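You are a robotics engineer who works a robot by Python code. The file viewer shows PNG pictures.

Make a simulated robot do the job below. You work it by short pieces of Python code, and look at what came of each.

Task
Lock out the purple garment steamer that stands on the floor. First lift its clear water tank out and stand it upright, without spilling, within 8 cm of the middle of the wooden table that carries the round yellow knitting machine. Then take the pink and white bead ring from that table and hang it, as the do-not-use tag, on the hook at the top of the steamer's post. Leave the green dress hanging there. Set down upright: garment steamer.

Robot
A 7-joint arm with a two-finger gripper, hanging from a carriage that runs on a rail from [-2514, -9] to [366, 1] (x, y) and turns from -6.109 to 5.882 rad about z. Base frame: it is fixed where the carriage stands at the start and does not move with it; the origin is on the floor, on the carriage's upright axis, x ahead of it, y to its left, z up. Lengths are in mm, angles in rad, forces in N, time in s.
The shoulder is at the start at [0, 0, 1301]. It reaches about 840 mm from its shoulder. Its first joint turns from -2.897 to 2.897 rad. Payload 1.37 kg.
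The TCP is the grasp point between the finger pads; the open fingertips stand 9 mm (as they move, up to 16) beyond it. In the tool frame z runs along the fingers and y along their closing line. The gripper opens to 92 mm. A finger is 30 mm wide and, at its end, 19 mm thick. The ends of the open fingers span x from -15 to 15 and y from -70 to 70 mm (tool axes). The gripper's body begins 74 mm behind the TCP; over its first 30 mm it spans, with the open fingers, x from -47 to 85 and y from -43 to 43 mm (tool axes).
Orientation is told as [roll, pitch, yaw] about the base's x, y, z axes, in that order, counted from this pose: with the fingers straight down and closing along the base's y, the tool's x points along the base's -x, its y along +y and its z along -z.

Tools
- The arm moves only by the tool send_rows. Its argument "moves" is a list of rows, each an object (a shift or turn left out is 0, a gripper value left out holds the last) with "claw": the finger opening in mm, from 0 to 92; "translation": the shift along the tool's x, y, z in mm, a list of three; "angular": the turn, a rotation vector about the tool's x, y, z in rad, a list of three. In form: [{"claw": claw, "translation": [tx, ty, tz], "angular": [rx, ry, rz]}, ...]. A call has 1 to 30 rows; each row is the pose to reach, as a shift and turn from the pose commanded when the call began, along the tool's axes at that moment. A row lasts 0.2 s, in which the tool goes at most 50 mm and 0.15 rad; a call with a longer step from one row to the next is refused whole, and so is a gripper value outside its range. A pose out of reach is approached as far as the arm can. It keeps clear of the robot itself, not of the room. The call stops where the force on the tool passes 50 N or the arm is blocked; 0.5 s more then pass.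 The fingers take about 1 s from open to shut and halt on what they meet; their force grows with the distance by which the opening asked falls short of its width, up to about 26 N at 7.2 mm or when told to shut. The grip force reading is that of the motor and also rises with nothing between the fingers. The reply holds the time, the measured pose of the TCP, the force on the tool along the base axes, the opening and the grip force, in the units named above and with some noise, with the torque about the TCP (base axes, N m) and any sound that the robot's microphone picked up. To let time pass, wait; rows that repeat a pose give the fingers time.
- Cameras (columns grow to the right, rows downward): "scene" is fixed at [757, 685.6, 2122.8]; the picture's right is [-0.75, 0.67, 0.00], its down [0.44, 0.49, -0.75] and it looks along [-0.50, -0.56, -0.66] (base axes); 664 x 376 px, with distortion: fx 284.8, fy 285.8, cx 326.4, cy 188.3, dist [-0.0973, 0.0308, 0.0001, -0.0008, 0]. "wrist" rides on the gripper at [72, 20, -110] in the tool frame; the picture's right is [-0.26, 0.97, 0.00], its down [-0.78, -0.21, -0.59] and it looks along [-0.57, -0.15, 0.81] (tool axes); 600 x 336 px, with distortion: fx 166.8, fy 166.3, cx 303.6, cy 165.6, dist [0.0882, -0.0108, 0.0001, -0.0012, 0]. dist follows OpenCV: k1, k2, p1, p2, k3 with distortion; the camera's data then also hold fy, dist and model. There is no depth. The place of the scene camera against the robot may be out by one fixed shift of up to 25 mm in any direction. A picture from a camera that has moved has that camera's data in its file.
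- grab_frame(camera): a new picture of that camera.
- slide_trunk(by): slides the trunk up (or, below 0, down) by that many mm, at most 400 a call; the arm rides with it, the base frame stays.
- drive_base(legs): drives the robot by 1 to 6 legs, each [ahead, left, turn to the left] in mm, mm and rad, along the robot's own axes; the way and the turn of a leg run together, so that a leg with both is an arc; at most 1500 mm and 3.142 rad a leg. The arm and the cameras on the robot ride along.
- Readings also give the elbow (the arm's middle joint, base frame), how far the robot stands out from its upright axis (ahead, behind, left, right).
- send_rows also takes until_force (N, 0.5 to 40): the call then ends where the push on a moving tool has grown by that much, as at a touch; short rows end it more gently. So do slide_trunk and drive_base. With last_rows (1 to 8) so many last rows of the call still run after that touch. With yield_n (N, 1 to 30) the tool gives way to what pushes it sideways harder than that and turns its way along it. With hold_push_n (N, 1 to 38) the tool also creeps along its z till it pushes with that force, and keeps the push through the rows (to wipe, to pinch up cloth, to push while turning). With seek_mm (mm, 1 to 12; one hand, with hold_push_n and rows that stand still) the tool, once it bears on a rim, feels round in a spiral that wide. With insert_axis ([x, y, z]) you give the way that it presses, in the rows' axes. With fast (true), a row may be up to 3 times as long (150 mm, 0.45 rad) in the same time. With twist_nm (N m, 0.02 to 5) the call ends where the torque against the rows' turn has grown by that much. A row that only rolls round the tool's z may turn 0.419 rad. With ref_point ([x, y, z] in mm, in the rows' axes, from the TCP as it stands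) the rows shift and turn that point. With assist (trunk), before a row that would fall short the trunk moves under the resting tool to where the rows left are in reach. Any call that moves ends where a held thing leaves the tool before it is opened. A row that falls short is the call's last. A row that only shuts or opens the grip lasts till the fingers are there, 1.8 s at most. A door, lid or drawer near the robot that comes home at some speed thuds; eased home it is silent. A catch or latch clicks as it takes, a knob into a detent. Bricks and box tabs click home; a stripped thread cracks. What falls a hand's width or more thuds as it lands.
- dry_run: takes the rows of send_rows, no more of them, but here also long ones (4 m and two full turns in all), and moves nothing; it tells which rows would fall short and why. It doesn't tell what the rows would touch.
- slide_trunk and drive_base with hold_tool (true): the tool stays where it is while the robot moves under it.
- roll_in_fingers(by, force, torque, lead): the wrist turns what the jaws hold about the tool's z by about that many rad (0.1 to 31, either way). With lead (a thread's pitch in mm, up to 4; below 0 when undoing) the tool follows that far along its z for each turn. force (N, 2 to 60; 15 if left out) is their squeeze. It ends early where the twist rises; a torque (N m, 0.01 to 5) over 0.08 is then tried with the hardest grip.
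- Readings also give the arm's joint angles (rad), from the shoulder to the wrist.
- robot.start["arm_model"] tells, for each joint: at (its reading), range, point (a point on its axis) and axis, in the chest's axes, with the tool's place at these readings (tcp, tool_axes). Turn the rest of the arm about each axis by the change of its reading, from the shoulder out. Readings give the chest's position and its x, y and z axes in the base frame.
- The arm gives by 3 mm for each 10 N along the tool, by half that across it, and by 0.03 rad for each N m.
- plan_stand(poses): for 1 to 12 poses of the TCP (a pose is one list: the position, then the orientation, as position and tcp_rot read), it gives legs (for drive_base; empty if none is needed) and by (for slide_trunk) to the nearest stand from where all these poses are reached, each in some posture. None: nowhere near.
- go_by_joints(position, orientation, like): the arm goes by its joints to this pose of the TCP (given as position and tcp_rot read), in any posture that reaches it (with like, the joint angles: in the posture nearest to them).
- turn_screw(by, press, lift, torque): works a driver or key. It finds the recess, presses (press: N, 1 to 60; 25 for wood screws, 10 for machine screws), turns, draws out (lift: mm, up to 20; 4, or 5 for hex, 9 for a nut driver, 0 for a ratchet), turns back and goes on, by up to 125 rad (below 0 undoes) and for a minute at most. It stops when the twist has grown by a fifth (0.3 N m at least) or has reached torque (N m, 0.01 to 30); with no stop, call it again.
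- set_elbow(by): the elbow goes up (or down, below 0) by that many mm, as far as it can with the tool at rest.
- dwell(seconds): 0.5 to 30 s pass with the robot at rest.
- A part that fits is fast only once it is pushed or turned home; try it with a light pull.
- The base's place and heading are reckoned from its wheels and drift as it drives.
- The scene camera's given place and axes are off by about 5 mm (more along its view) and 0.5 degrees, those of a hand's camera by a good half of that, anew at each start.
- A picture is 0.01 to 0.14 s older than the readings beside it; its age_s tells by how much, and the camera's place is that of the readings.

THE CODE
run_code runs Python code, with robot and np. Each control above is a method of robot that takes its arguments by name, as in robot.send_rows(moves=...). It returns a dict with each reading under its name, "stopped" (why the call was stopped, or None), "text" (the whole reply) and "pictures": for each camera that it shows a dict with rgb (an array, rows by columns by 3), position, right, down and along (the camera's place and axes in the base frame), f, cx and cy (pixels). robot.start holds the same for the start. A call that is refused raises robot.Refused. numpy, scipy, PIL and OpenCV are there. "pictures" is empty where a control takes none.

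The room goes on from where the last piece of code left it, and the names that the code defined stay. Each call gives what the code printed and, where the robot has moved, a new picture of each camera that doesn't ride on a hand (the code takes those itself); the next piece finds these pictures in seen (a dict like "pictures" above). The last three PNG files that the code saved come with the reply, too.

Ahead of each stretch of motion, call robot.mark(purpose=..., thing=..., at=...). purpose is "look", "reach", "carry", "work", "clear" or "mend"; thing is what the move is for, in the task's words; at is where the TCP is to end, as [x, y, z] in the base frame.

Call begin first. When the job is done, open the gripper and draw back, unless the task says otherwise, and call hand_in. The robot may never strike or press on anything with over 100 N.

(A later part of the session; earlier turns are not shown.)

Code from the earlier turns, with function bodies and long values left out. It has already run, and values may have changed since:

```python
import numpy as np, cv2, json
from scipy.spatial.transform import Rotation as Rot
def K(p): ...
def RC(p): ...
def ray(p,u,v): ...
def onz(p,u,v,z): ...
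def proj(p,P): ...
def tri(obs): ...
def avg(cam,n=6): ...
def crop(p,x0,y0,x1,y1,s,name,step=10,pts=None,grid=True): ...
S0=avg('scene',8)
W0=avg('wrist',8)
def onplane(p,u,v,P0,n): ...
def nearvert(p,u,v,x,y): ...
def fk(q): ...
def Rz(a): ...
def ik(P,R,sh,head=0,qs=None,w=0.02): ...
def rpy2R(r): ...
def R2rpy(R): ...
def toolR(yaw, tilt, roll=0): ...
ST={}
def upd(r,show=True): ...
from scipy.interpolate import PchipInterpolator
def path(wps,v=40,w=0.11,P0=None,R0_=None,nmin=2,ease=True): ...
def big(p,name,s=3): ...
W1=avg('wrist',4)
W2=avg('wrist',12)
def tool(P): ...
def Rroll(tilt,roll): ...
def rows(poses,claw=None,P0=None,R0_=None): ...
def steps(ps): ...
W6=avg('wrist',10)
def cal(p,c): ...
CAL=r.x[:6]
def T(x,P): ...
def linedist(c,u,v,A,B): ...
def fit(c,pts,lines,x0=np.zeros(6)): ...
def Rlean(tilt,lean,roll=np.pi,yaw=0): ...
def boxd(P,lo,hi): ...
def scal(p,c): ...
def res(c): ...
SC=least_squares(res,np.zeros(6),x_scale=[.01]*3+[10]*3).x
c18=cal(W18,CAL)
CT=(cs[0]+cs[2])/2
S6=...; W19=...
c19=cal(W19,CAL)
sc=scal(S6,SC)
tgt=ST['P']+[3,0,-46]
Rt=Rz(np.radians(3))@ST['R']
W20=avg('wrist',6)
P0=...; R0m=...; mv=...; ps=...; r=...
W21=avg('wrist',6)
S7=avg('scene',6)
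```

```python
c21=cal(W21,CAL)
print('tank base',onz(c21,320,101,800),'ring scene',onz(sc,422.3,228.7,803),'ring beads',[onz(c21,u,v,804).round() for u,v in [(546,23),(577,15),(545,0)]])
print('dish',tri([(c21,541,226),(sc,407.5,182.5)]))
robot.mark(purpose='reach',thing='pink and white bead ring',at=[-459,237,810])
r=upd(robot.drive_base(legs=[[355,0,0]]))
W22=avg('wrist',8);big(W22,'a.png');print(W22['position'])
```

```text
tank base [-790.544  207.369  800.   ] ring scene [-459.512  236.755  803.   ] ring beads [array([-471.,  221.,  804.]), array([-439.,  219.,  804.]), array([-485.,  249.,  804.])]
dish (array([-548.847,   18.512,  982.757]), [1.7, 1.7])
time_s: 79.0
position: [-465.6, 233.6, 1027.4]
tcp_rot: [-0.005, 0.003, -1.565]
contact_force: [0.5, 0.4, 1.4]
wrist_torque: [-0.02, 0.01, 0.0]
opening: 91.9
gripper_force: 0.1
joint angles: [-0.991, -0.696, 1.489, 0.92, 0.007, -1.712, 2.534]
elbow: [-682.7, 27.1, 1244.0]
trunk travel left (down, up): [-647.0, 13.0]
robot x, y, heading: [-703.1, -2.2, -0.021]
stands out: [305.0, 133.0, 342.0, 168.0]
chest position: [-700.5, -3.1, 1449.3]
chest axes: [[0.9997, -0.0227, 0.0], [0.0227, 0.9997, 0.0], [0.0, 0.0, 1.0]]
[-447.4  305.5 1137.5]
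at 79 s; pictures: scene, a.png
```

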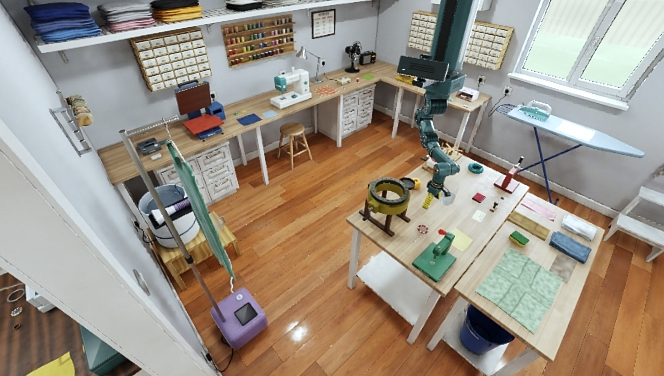

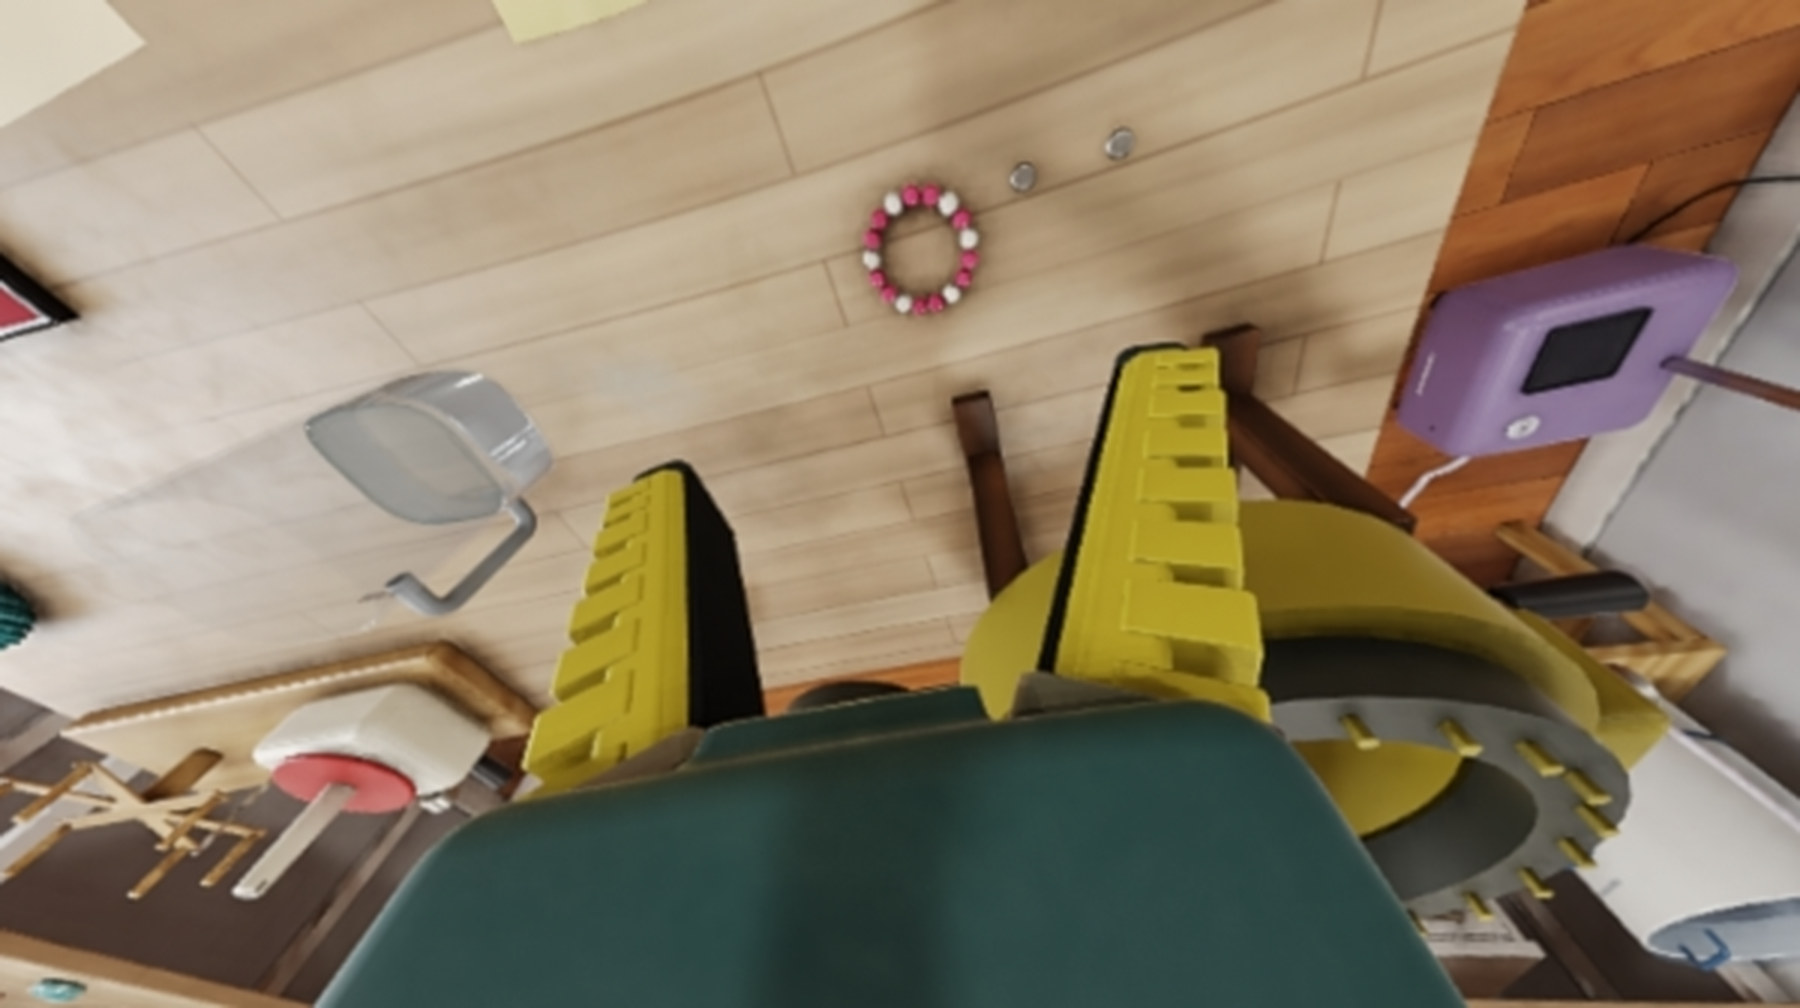

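```python
c22=cal(W22,CAL)
crop(W22,275,35,390,115,11,'a.png',step=5)
bp=[(911,196),(931,196),(948,203),(962,219),(969,239),(970,259),(964,279),(952,294),(936,303),(921,306),(903,304),(888,294),(877,279),(871,259),(873,239),(880,219),(893,203)]
B=np.array([onz(c22,(u+.5)/3-.5,(v+.5)/3-.5,803) for u,v in bp]);print(B[:,:2].round(1))
from scipy.optimize import least_squares
f=least_squares(lambda x:np.linalg.norm(B[:,:2]-x[:2],axis=1)-x[2],[-455,240,30]);print(f.x,f.fun.round(1))
print('snaps',[onz(c22,u,v,800).round() for u,v in [(340.7,58.5),(373,47.3)]])
print('km foot',[onz(c22,u,v,815).round() for u,v in [(317,132),(329,130)]])
print('knob',proj(c22,[533.1,-479.55,203]))
print(tri([(c21,546,23),(c22,300.5,101)]),tri([(c21,577,15),(c22,317,97.7)]))
```

```text
[[-456.4  272.8]
 [-445.6  269.9]
 [-437.1  264.2]
 [-430.9  254.6]
 [-428.9  243.7]
 [-430.3  233.2]
 [-435.9  223.3]
 [-444.9  216.8]
 [-455.8  214.2]
 [-465.5  215. ]
 [-476.2  219.1]
 [-483.7  227.2]
 [-487.8  237.2]
 [-488.   248.6]
 [-483.5  258.3]
 [-476.5  266.8]
 [-467.1  272.3]]
[-458.478  243.352   29.747] [-0.2 -0.2  0.2  0.  -0.2  0.2  0.4  0.1 -0.5 -0.5  0.3  0.2  0.2  0.2
 -0.6 -0.1  0.4]
snaps [array([-394.,  265.,  800.]), array([-344.,  265.,  800.])]
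km foot [array([-459.,  155.,  815.]), array([-434.,  153.,  815.])]
knob [[504.482 142.051]]
(array([-475.988,  221.323,  808.849]), [0.7, 0.7]) (array([-444.908,  219.46 ,  810.03 ]), [0.8, 0.8])
at 79 s; pictures: a.png
```

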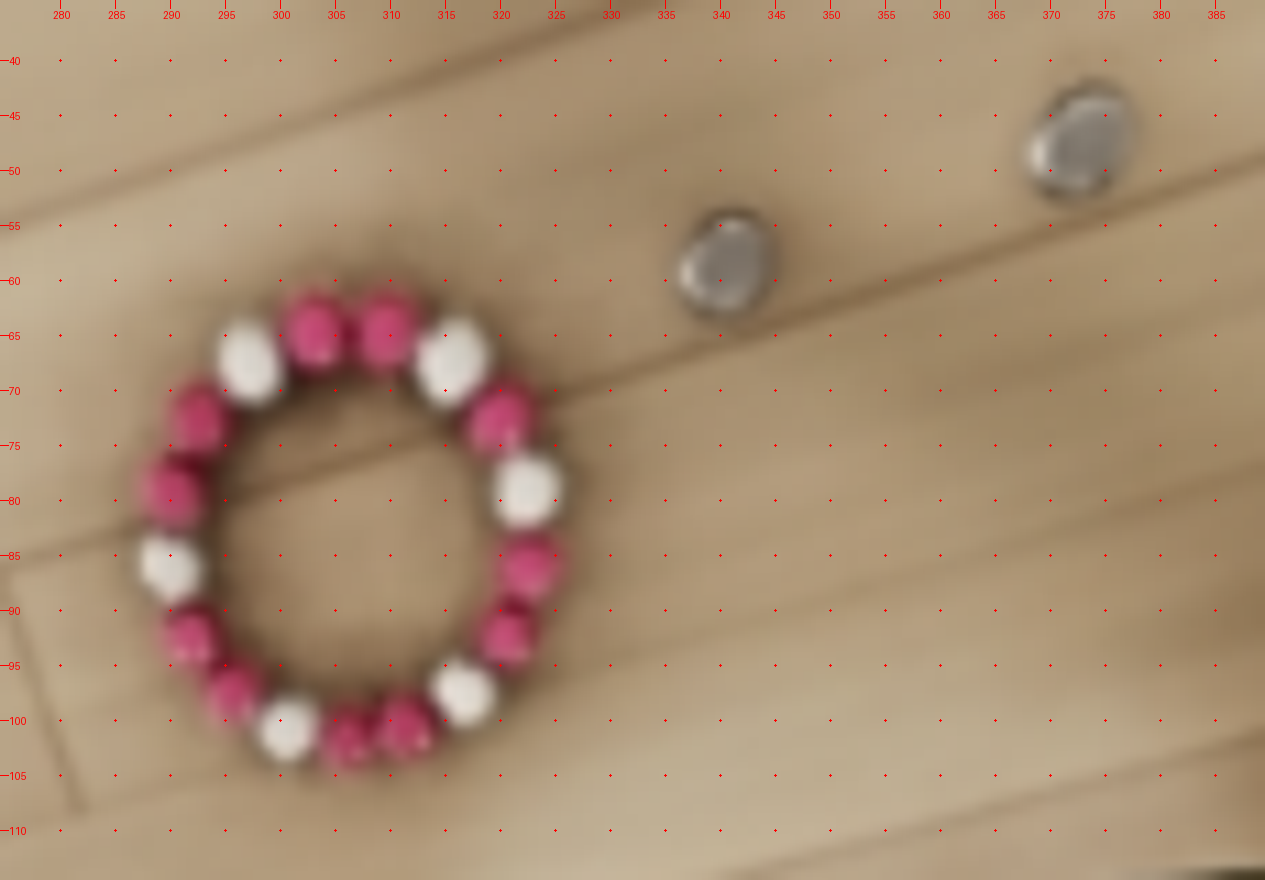

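```python
RR=Rlean(0,0,yaw=np.radians(148))
ps=path([(np.array([-458.5,243.4,875.]),RR)],v=22,w=0.125);mv=rows(ps,claw=np.linspace(92,84,len(ps)))
print(steps(ps));d=robot.dry_run(moves=mv);print(d['text'])
if 'every row' in d['text']:
    robot.mark(purpose='reach',thing='pink and white bead ring',at=[-458.5,243.4,810])
    r=upd(robot.send_rows(moves=mv))
W23=avg('wrist',8);big(W23,'a.png');print(W23['position'])
crop(W23,220,50,400,190,6,'b.png')
```

```text
(10, np.float64(18.199967138840616), 0.11982173560602738)
every row is in reach
time_s: 81.6
position: [-456.0, 243.5, 874.2]
tcp_rot: [-0.005, 0.001, -0.555]
contact_force: [0.3, 0.1, -0.1]
wrist_torque: [-0.02, -0.03, 0.02]
opening: 84.4
gripper_force: 0.5
joint angles: [-0.993, -0.367, 1.061, 0.618, 0.0, -1.314, 1.525]
elbow: [-661.5, 55.4, 1208.1]
joints allow a turn about the tool's z of: [1.396, -4.538]
trunk travel left (down, up): [-647.0, 13.0]
robot x, y, heading: [-699.1, -1.9, -0.024]
stands out: [305.0, 109.0, 334.0, 131.0]
chest position: [-701.1, -2.5, 1449.1]
chest axes: [[0.9997, -0.0227, 0.0], [0.0227, 0.9997, 0.0], [0.0, 0.0, 1.0]]
[-507.7  299.1  982.7]
at 82 s; pictures: scene, a.png, b.png
```

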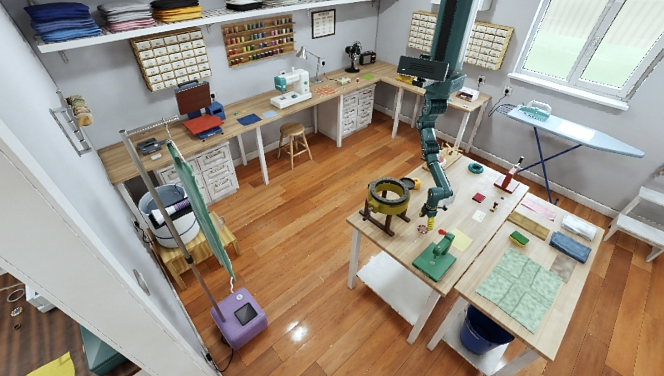

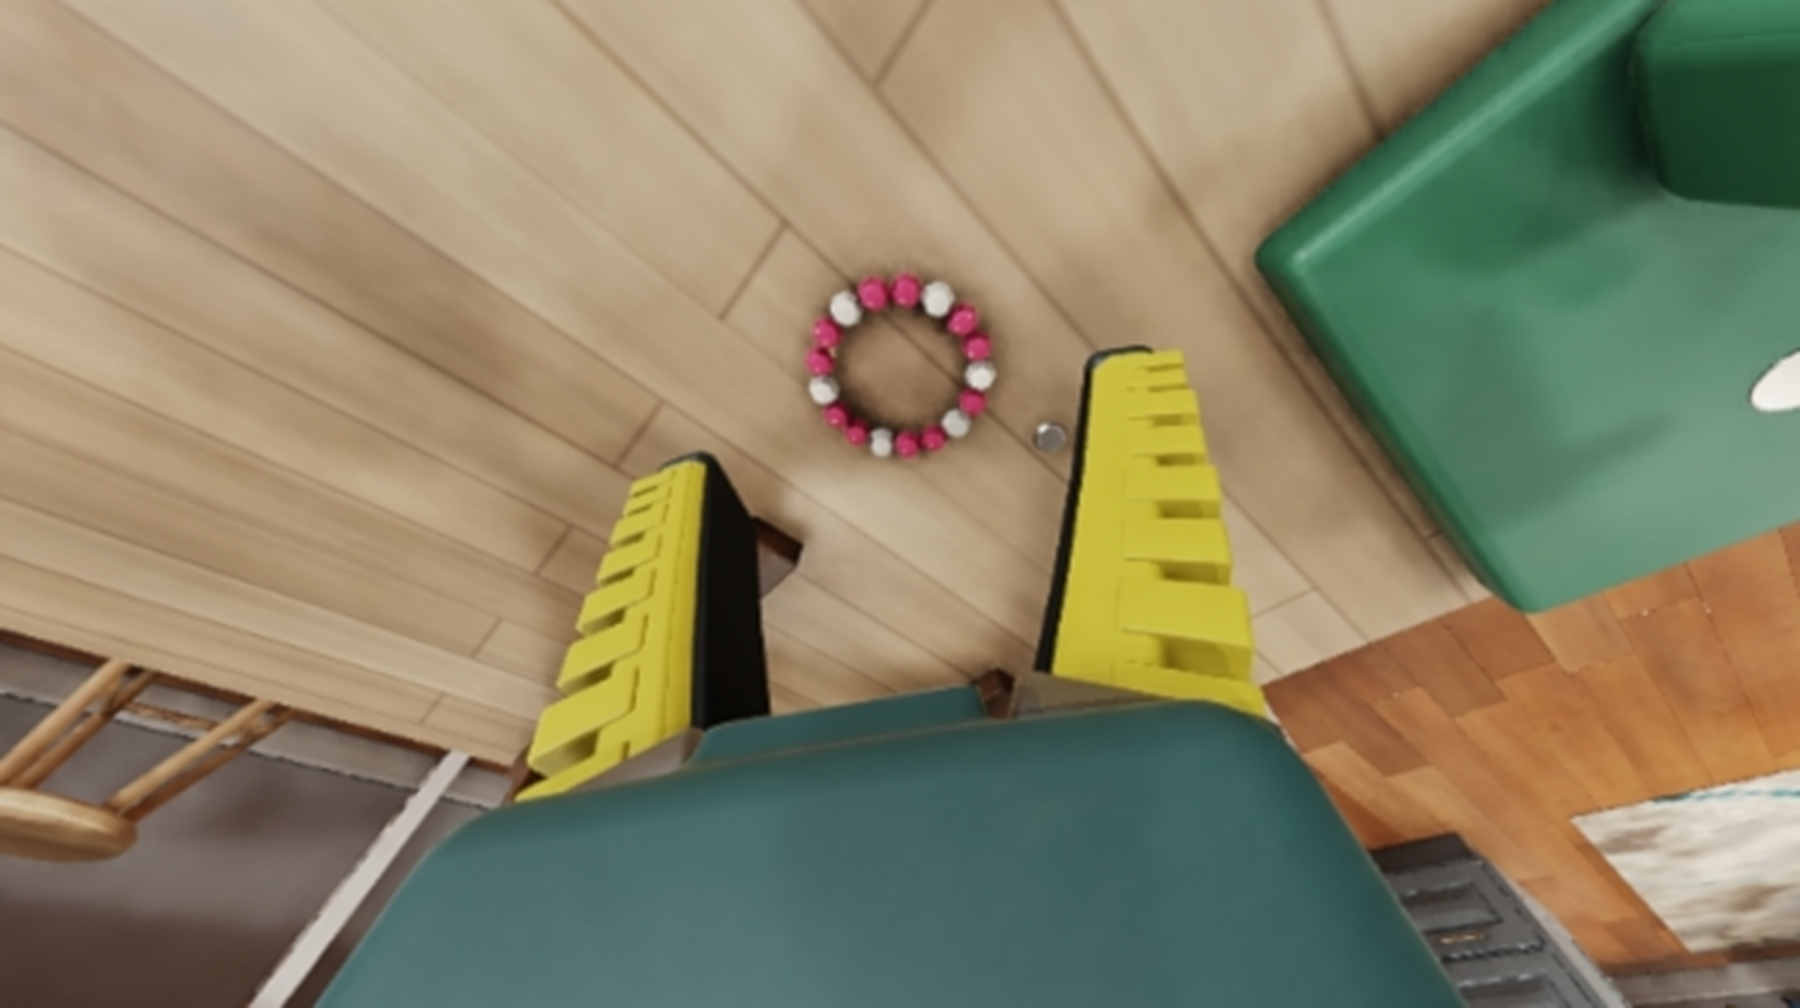

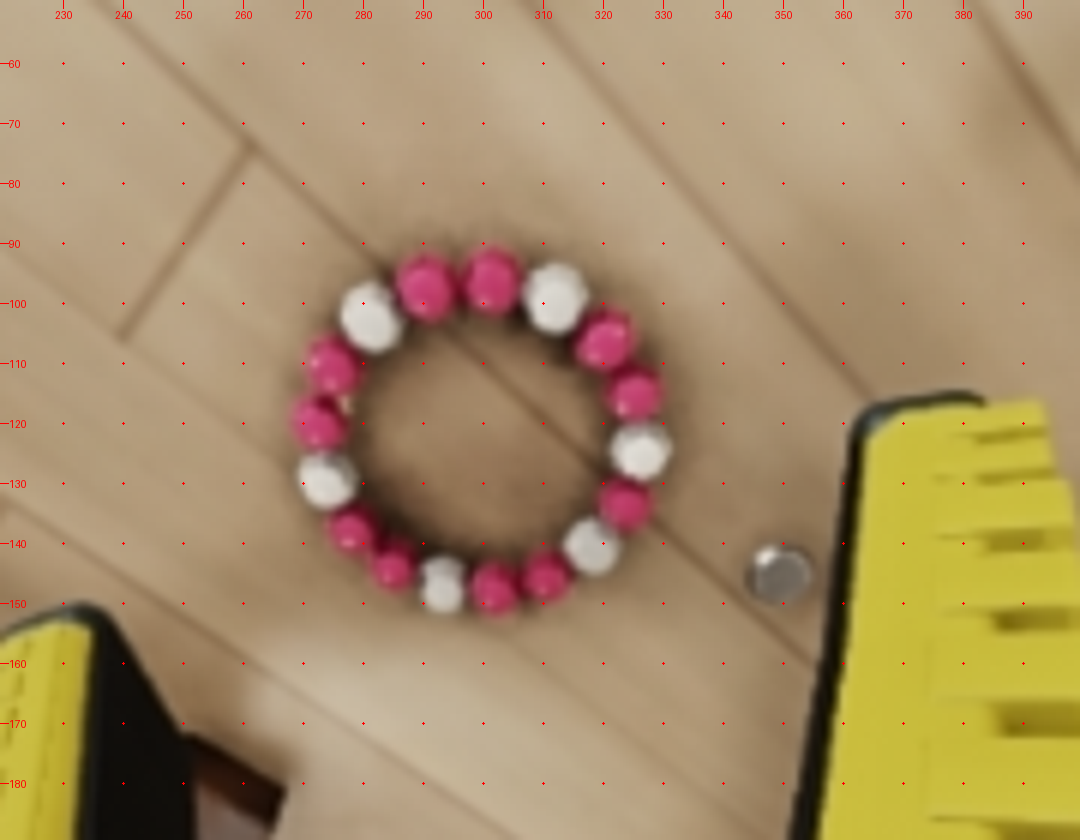

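```python
c23=cal(W23,CAL)
b2=[(281.3,102.2),(290.7,97.3),(301.7,96.3),(312,99.2),(320.3,106),(325.3,115.2),(326.2,124.7),(323.5,133.5),(318,140.7),(310.3,145.5),(302,147.7),(293.3,147),(285,144),(278,137.8),(273.8,129.5),(272.7,120),(275,110.5)]
Bz=np.array([tri([(c23,*b2[i]),(c22,(bp[(i+13)%17][0]+.5)/3-.5,(bp[(i+13)%17][1]+.5)/3-.5)])[0] for i in range(17)]);print(Bz.mean(0),Bz[:,2].std())
for z in (803,806):
    B=np.array([onz(c23,u,v,z) for u,v in b2])
    f=least_squares(lambda x:np.linalg.norm(B[:,:2]-x[:2],axis=1)-x[2],[-455,240,30]);print(z,f.x,tool(np.r_[f.x[:2],z]))
print('snap',tool(onz(c23,349.5,145,800)))
Xp=ST['R'][:,0]
print([tool(onplane(c23,u,v,ST['P']+s*15*Xp,Xp)) for u,v,s in [(236,151,1),(361.5,119,1),(250.5,172,-1)]])
```

```text
[-458.694  243.098  804.849] 1.5045826313197714
803 [-458.695  241.834   29.891] [ 1.342 -2.48  71.215]
806 [-459.462  242.798   29.39 ] [ 2.504 -2.08  68.214]
snap [-41.314  49.251  73.913]
[array([ 15.   , -52.134,  13.406]), array([15.   , 50.872, 14.587]), array([-15.   , -56.444,  23.232])]
at 82 s; pictures: none, as the robot has not moved
```

```python
Rm=ST['R'].copy();P0=ST['P'].copy();G=np.array([-458.8,242.8,802.])
zs=list(np.linspace(P0[2],822,7)[1:])+[818.5,815,812,809,806,803,800]
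ps=[(np.array([*(P0[:2]+(G[:2]-P0[:2])*min(1,(i+1)/4)),z]),Rm) for i,z in enumerate(zs)]
mv=rows(ps,claw=[80]*len(ps))
r=upd(robot.send_rows(moves=mv,until_force=3))
W24=avg('wrist',6);big(W24,'a.png');crop(W24,210,80,400,220,6,'b.png')
```

```text
time_s: 85.2
position: [-461.6, 244.2, 812.6]
tcp_rot: [-0.003, 0.001, -0.556]
contact_force: [-0.1, -0.1, 0.6]
wrist_torque: [0.06, -0.03, -0.01]
opening: 80.2
gripper_force: 1.0
joint angles: [-1.004, -0.202, 0.843, 0.492, 0.0, -1.134, 1.538]
elbow: [-650.7, 73.9, 1194.1]
joints allow a turn about the tool's z of: [1.396, -4.538]
trunk travel left (down, up): [-647.0, 13.0]
robot x, y, heading: [-699.1, -1.9, -0.024]
stands out: [305.0, 95.0, 336.0, 110.0]
chest position: [-701.1, -2.5, 1449.1]
chest axes: [[0.9997, -0.0227, 0.0], [0.0227, 0.9997, 0.0], [0.0, 0.0, 1.0]]
stopped in row 11: the force on the tool changed by as much as was asked; the commanded pose now lies on the row's line, as far along as the tool got
at 85 s; pictures: scene, a.png, b.png
```

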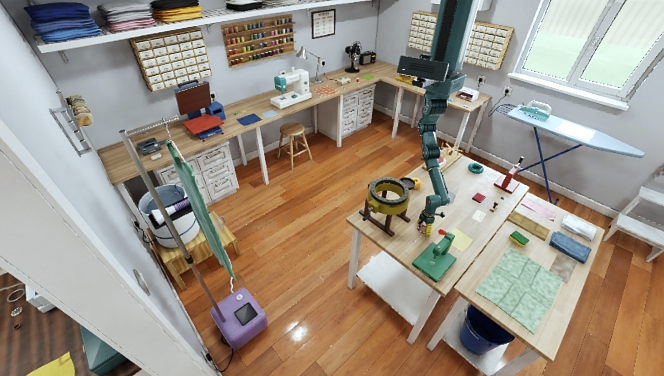

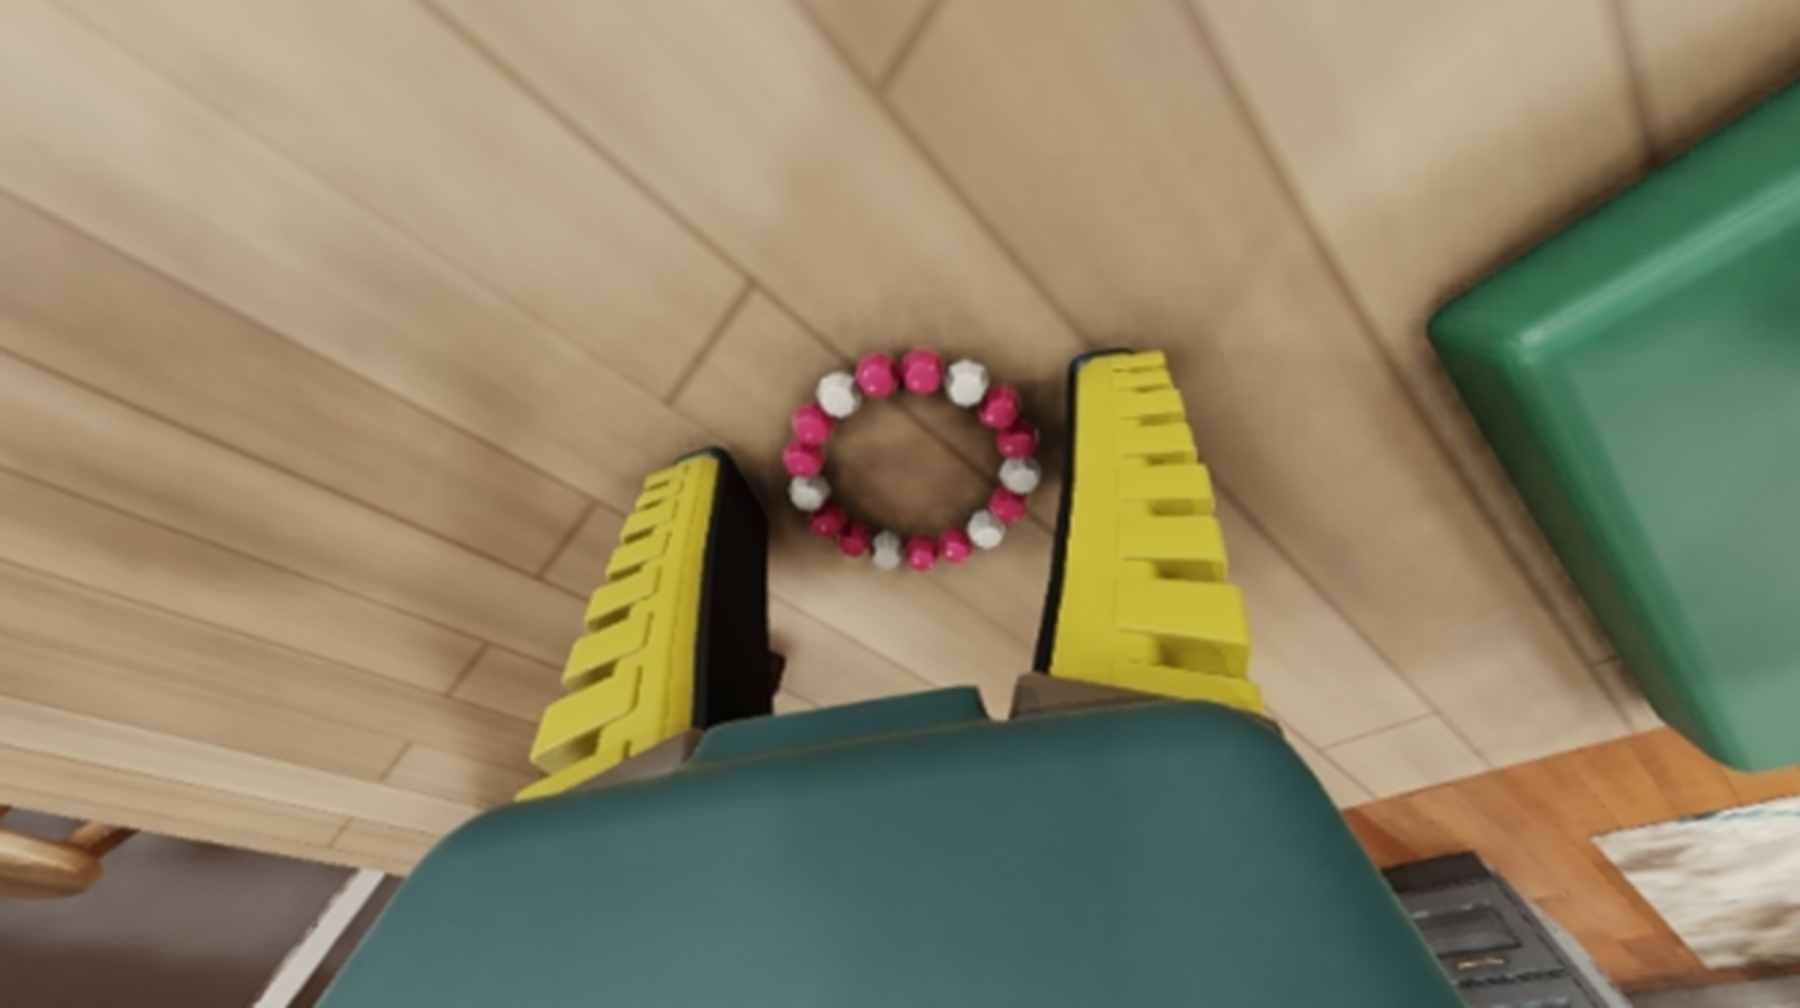

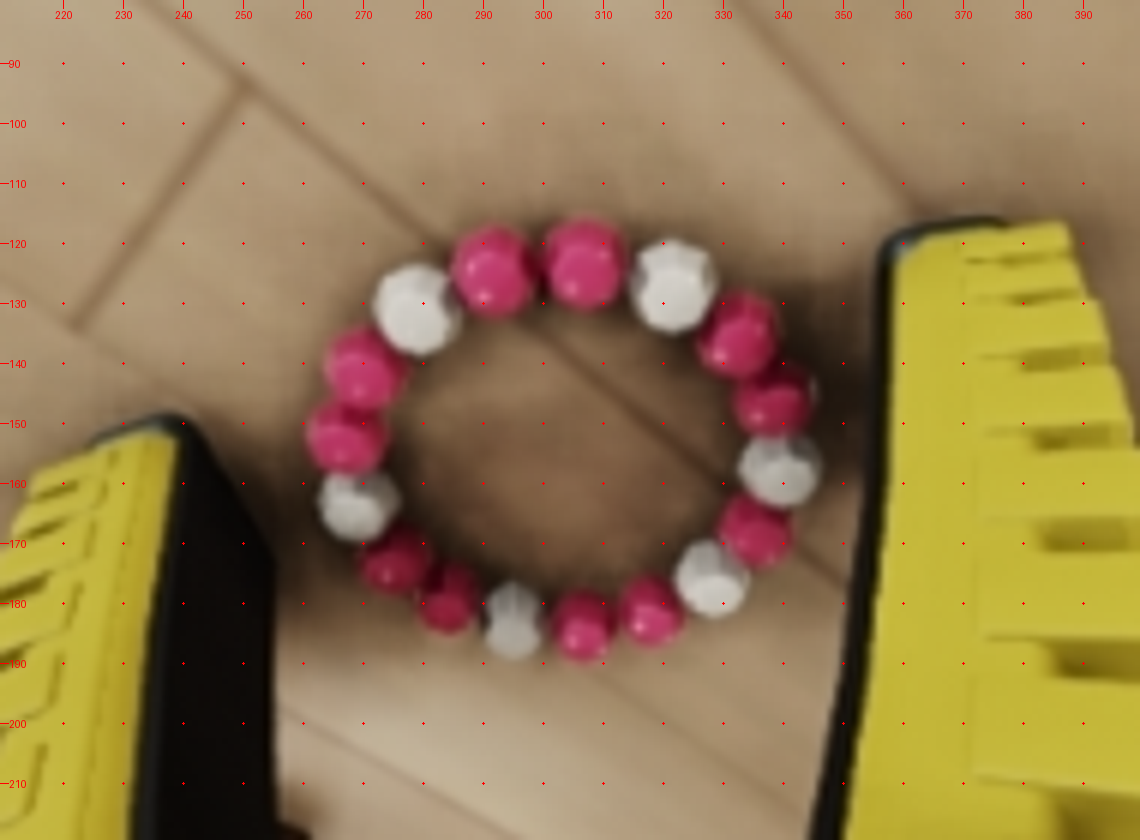

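```python
Rm=ST['R'].copy();P0=ST['P'].copy();Pt=P0+[2,-1,1.3]
mv=rows([(Pt,Rm)]*4,claw=[72,64,56,56])
r=upd(robot.send_rows(moves=mv))
W25=avg('wrist',6);crop(W25,210,80,400,220,6,'b.png')
```

```text
time_s: 86.6
position: [-459.1, 244.4, 815.4]
tcp_rot: [0.0, 0.001, -0.555]
contact_force: [-2.5, 0.9, 4.5]
mean force: [-1.65, 0.49, 4.3]
wrist_torque: [0.01, 0.02, 0.02]
opening: 60.1
gripper_force: 12.8
joint angles: [-0.998, -0.206, 0.85, 0.496, 0.002, -1.14, 1.529]
elbow: [-648.2, 71.1, 1191.8]
joints allow a turn about the tool's z of: [1.396, -4.538]
trunk travel left (down, up): [-647.0, 13.0]
robot x, y, heading: [-699.1, -1.9, -0.024]
stands out: [305.0, 95.0, 336.0, 110.0]
chest position: [-701.2, -2.4, 1449.1]
chest axes: [[0.9997, -0.0227, -0.0001], [0.0227, 0.9997, 0.0001], [0.0001, -0.0001, 1.0]]
at 87 s; pictures: scene, b.png
```

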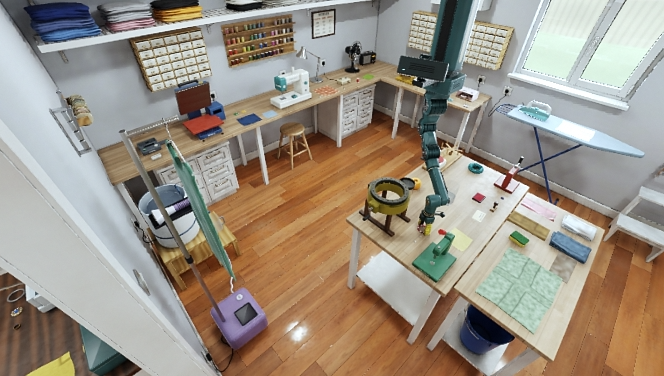

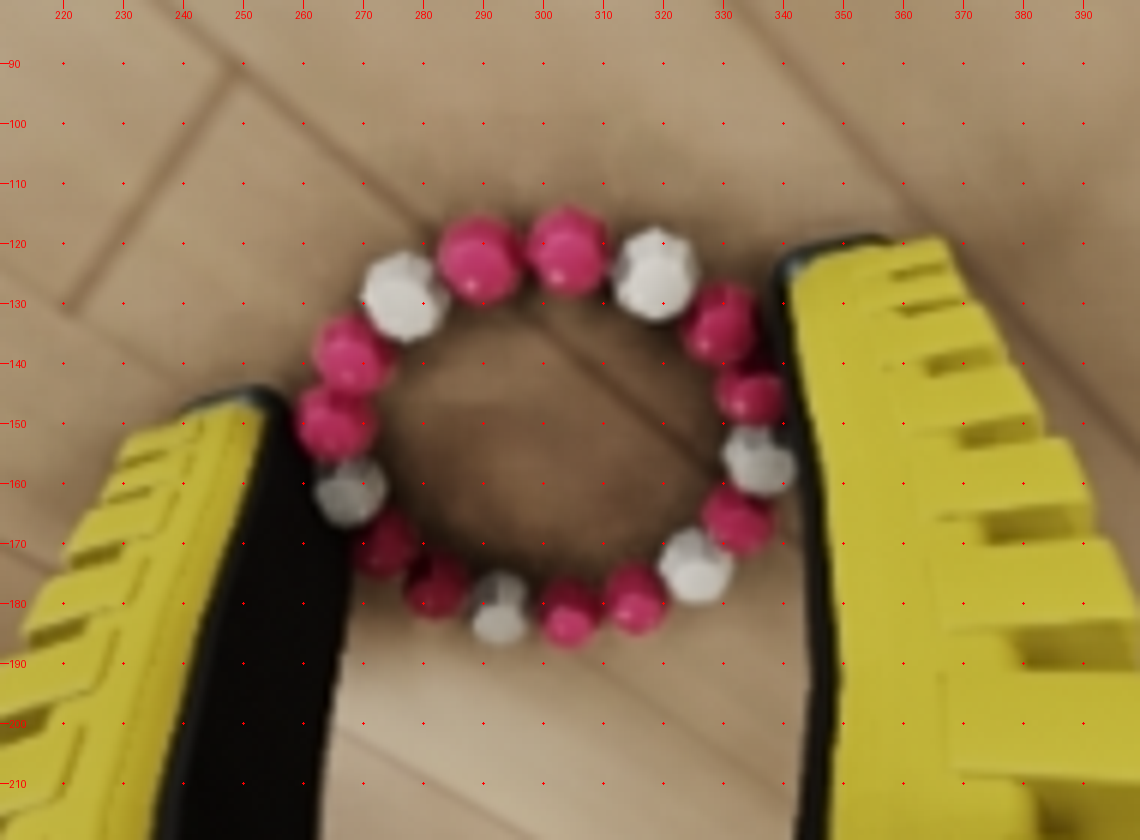

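```python
cw0=cal(W0,CAL)
pbw=tri([(cal(W1,CAL),312.2,138.7),(cal(W2,CAL),317.5,200.5),(cal(W6,CAL),335.5,102.5)]);print('post base wrist',pbw)
pb=onz(sc,222.8,320.3,200);print('post base scene',pb,'top',nearvert(sc,121.5,130.5,pb[0],pb[1]))
for n,uv in [('post top',(121.5,130.5)),('bar root',(126,133.7)),('bar tip',(177.5,117)),('hanger hook',(164.5,121.5))]:
    print(n,onplane(sc,*uv,pb,[0,1,0]))
RH=Rroll(90,np.pi)
for dx in (200,250,300,350):
    for ex in (0,130):
        q,e,pp=ik([dx+ex,-410,1630],RH,[0,0,1450],qs=[1.3,.5,1.2,.8,1.2,-1.5,1.5]);print(dx,ex,q,round(e,1),pp[[2,3,5]].round().tolist())
```

```text
post base wrist (array([ 699.989, -397.603,  203.099]), [2.4, 4.3, 3.3])
post base scene [ 707.182 -401.305  200.   ] top [ 706.089 -401.269 1655.269]
post top [ 706.087 -401.305 1655.254]
bar root [ 697.91  -401.305 1639.368]
bar tip [ 514.923 -401.305 1636.734]
hanger hook [ 564.124 -401.305 1636.262]
200 0 [ 1.635  0.474  1.557  0.647  1.628 -1.6    2.679] 0.0 [[-5.0, -71.0, 1311.0], [-13.0, -195.0, 1412.0], [-23.0, -410.0, 1630.0]]
200 130 [ 1.279  0.539  1.491  0.622  1.311 -1.435  2.67 ] 0.0 [[23.0, -77.0, 1316.0], [59.0, -196.0, 1417.0], [107.0, -410.0, 1630.0]]
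250 0 [ 1.495  0.476  1.553  0.651  1.503 -1.537  2.681] 0.0 [[5.0, -71.0, 1311.0], [15.0, -195.0, 1412.0], [27.0, -410.0, 1630.0]]
250 130 [ 1.156  0.614  1.419  0.585  1.206 -1.368  2.656] 0.0 [[36.0, -82.0, 1323.0], [86.0, -196.0, 1424.0], [157.0, -410.0, 1630.0]]
300 0 [ 1.358  0.507  1.522  0.638  1.381 -1.474  2.676] 0.0 [[16.0, -74.0, 1314.0], [42.0, -195.0, 1414.0], [77.0, -410.0, 1630.0]]
300 130 [ 1.045  0.715  1.321  0.535  1.117 -1.296  2.634] 0.0 [[51.0, -88.0, 1332.0], [113.0, -195.0, 1433.0], [207.0, -410.0, 1630.0]]
350 0 [ 1.228  0.566  1.466  0.609  1.268 -1.409  2.665] 0.0 [[28.0, -79.0, 1318.0], [70.0, -196.0, 1419.0], [127.0, -410.0, 1630.0]]
350 130 [ 0.948  0.842  1.191  0.475  1.046 -1.218  2.604] 0.0 [[68.0, -94.0, 1346.0], [140.0, -195.0, 1447.0], [257.0, -410.0, 1630.0]]
at 87 s; pictures: none, as the robot has not moved
```

```python
Rm=ST['R'].copy();P0=ST['P'].copy()
ps=path([(P0+[0,0,25],Rm)],v=9,nmin=3,ease=False)
robot.mark(purpose='carry',thing='pink and white bead ring',at=[540,-401,1630])
mv=rows([(P0+[0,0,z],Rm) for z in (4,14,30,55,85,115,135,143)],claw=56)
r=upd(robot.send_rows(moves=mv))
W26=avg('wrist',6);big(W26,'a.png');crop(W26,210,80,400,220,6,'b.png')
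```

```text
time_s: 88.7
position: [-459.9, 242.2, 957.5]
tcp_rot: [-0.002, 0.001, -0.555]
contact_force: [0.2, 0.1, -0.1]
wrist_torque: [0.0, -0.01, 0.0]
opening: 59.4
gripper_force: 12.1
joint angles: [-0.99, -0.546, 1.278, 0.815, 0.002, -1.55, 1.522]
elbow: [-672.2, 38.5, 1222.4]
joints allow a turn about the tool's z of: [1.396, -4.538]
trunk travel left (down, up): [-647.0, 13.0]
robot x, y, heading: [-699.1, -1.9, -0.024]
stands out: [305.0, 123.0, 329.0, 152.0]
chest position: [-701.1, -2.5, 1449.1]
chest axes: [[0.9997, -0.0227, 0.0], [0.0227, 0.9997, 0.0], [0.0, 0.0, 1.0]]
at 89 s; pictures: scene, a.png, b.png
```

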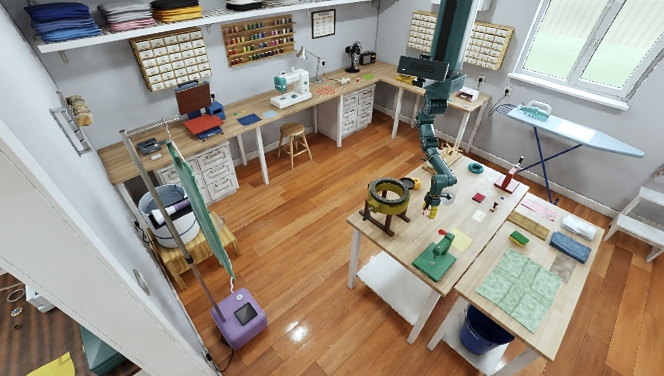

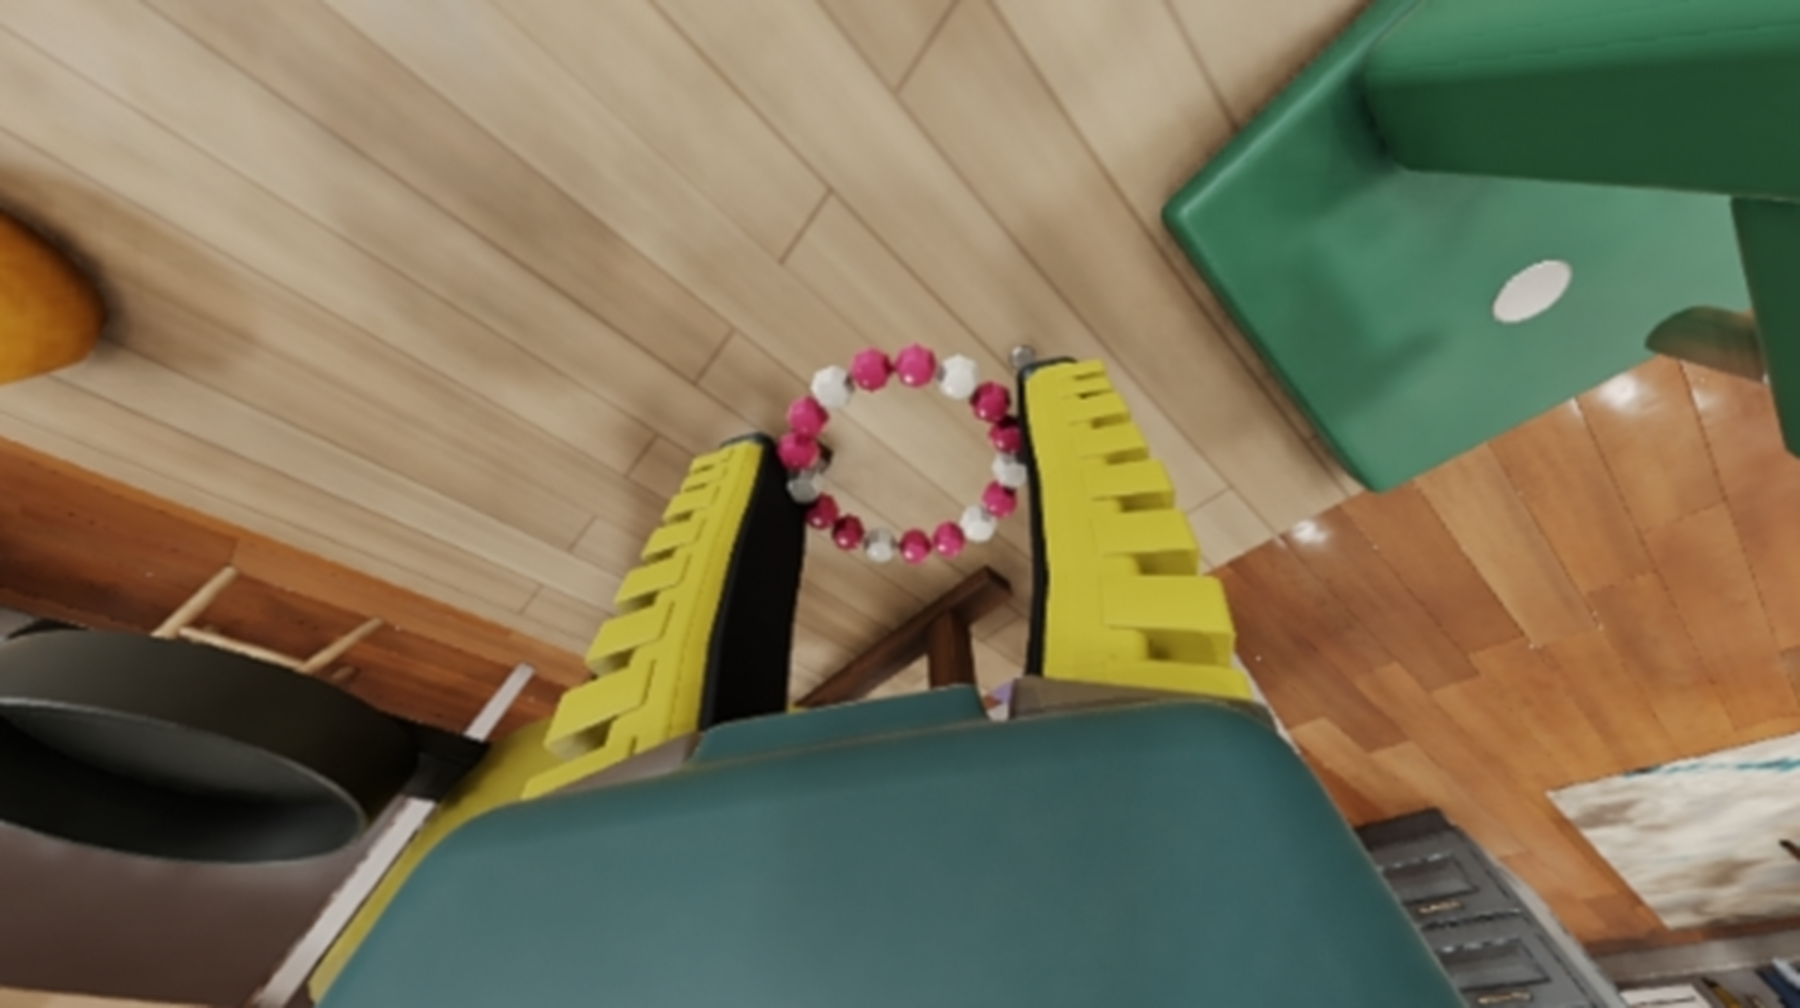

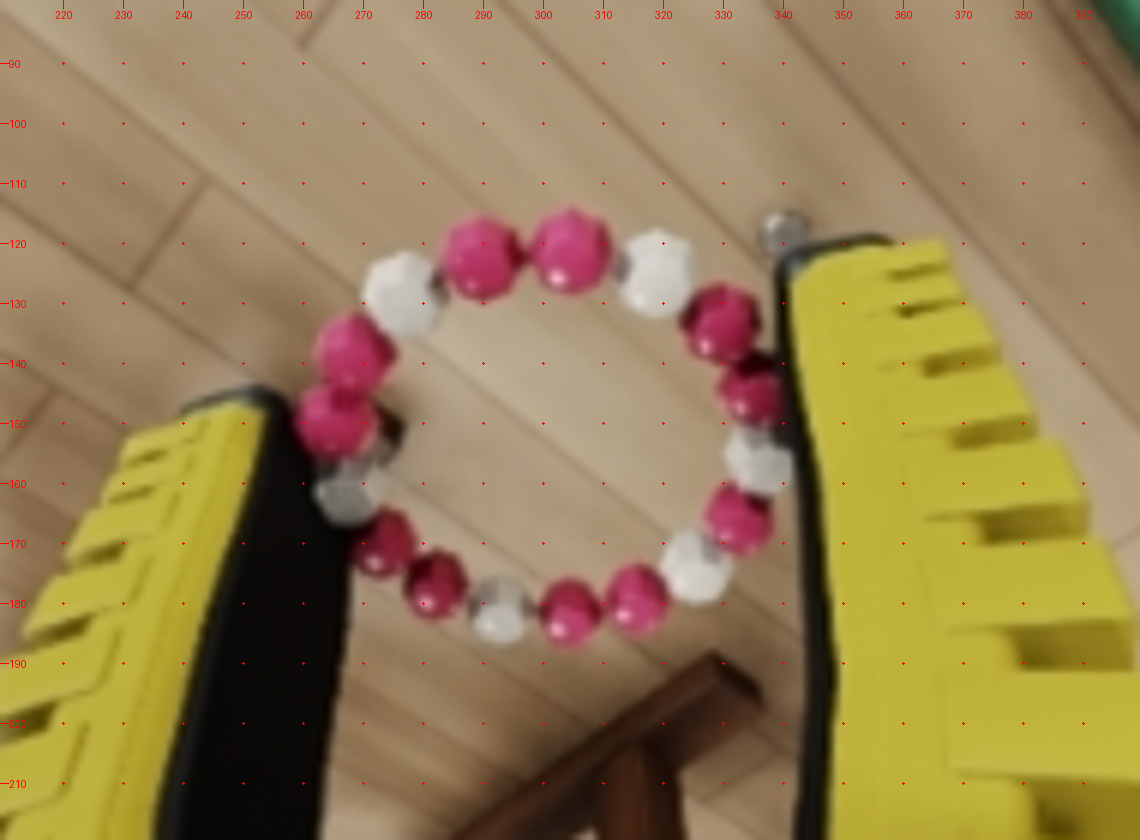

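```python
s0=scal(S0,SC)
print('box',[onplane(s0,u,v,[0,60,0],[0,1,0]).round() for u,v in [(277,136),(277,157),(333,172)]])
ch=np.array(ST['r']['chest position']);hd=-0.0227
qA=np.array(ST['r']['joint angles'])
PB=np.array([ch[0]+270,-401,1634.]);RH=Rroll(90,np.pi)
qB,e,_=ik(PB,RH,ch,head=hd,qs=[1.47,.48,1.55,.65,1.48,-1.53,2.68]);print(qB,e)
qM1,e,_=ik([-425,205,1110],Rz(np.radians(37))@toolR(0,np.radians(8),0)@Rz(np.radians(88)),ch,head=hd,qs=qA);print(qM1,e)
qM1[6]=1.6
qM2=np.array([-0.05,-0.33,1.45,1.0,0.35,-1.65,1.9])
qM3=np.array([0.8,0.05,1.52,0.85,0.95,-1.58,2.3])
fq=PchipInterpolator([0,.16,.42,.72,1],np.array([qA,qM1,qM2,qM3,qB]))
def W(q):
    p,R,pp=fk(q);return Rz(hd)@p+ch,Rz(hd)@R,pp@Rz(hd).T+ch
ts=np.linspace(0,1,400);tr=[W(fq(t)) for t in ts]
ds=[max(np.linalg.norm(tr[i+1][0]-tr[i][0])/48,Rot.from_matrix(tr[i][1].T@tr[i+1][1]).magnitude()/0.145) for i in range(399)]
s=np.r_[0,np.cumsum(ds)];print('rows',s[-1])
for t,(p,R,pp) in list(zip(ts,tr))[::25]+[(1,tr[-1])]:
    print(round(t,2),p.round(),R[:,2].round(2),'wrist',pp[5].round(),'km',round(np.hypot(p[0]+370,p[1]-5)))
```

```text
box [array([ 369.,   60., 1697.]), array([ 378.,   60., 1628.]), array([ 142.,   60., 1449.])]
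[ 1.412  0.454  1.583  0.667  1.447 -1.513  2.708] 3.438373758584745e-05
[-0.86  -0.769  1.552  1.177 -0.027 -1.822  1.719] 0.00016422546541833603
rows 26.02400139793345
0.0 [-459.  243.  958.] [-0. -0. -1.] wrist [-459.  243. 1181.] km 254
0.06 [-449.  234. 1038.] [ 0.05  0.04 -1.  ] wrist [-461.  225. 1260.] km 242
0.13 [-434.  217. 1099.] [ 0.1   0.08 -0.99] wrist [-456.  199. 1320.] km 221
0.19 [-415.  196. 1110.] [ 0.11  0.09 -0.99] wrist [-440.  176. 1331.] km 196
0.25 [-372.  172. 1116.] [ 0.14  0.15 -0.98] wrist [-403.  138. 1334.] km 167
0.31 [-312.  134. 1131.] [ 0.21  0.25 -0.94] wrist [-359.   79. 1342.] km 142
0.38 [-254.   76. 1159.] [ 0.33  0.33 -0.89] wrist [-327.    3. 1356.] km 136
0.44 [-217.   11. 1193.] [ 0.44  0.36 -0.82] wrist [-316.  -69. 1376.] km 153
0.5 [-199.  -57. 1232.] [ 0.56  0.37 -0.74] wrist [-323. -139. 1398.] km 182
0.56 [-195. -127. 1277.] [ 0.67  0.36 -0.65] wrist [-345. -206. 1422.] km 219
0.63 [-206. -194. 1327.] [ 0.77  0.32 -0.55] wrist [-378. -265. 1449.] km 258
0.69 [-229. -254. 1378.] [ 0.86  0.27 -0.44] wrist [-420. -314. 1477.] km 295
0.75 [-261. -306. 1431.] [ 0.92  0.21 -0.34] wrist [-465. -352. 1507.] km 330
0.81 [-300. -348. 1484.] [ 0.96  0.14 -0.24] wrist [-514. -379. 1538.] km 360
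0.88 [-344. -378. 1536.] [ 0.99  0.08 -0.15] wrist [-563. -396. 1569.] km 384
0.94 [-389. -396. 1587.] [ 1.    0.03 -0.07] wrist [-611. -403. 1602.] km 401
1 [-431. -401. 1634.] [ 1.  0. -0.] wrist [-654. -401. 1634.] km 411
at 89 s; pictures: none, as the robot has not moved
```

```python
n=30;sp=np.ones(n);sp[:2]=[.4,.75];sp[-4:]=[.85,.65,.45,.2];ss=np.cumsum(sp)/sp.sum()*s[-1]
ps=[W(fq(np.interp(x,s,ts)))[:2] for x in ss];print(steps(ps))
mv=rows(ps,claw=56);d=robot.dry_run(moves=mv);print(d['text'])
if 'every row' in d['text']:
    r=upd(robot.send_rows(moves=mv))
    W27=avg('wrist',6);big(W27,'a.png');print(W27['position'])
```

```text
(30, np.float64(45.744772813140266), 0.138234372209301)
every row is in reach
time_s: 95.2
position: [-435.0, -401.7, 1629.8]
tcp_rot: [-0.542, 1.569, 2.596]
contact_force: [0.0, 0.4, 0.1]
wrist_torque: [0.0, -0.03, 0.04]
opening: 59.4
gripper_force: 11.9
joint angles: [1.422, 0.445, 1.543, 0.733, 1.452, -1.52, 2.726]
elbow: [-675.8, -195.8, 1400.9]
joints allow a turn about the tool's z of: [0.349, -5.934]
trunk travel left (down, up): [-647.0, 13.0]
robot x, y, heading: [-699.1, -1.9, -0.024]
stands out: [305.0, 94.0, 128.0, 444.0]
chest position: [-701.1, -2.5, 1449.1]
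chest axes: [[0.9997, -0.0227, 0.0], [0.0227, 0.9997, -0.0001], [0.0, 0.0001, 1.0]]
[-544.3 -422.7 1701.5]
at 95 s; pictures: scene, a.png
```

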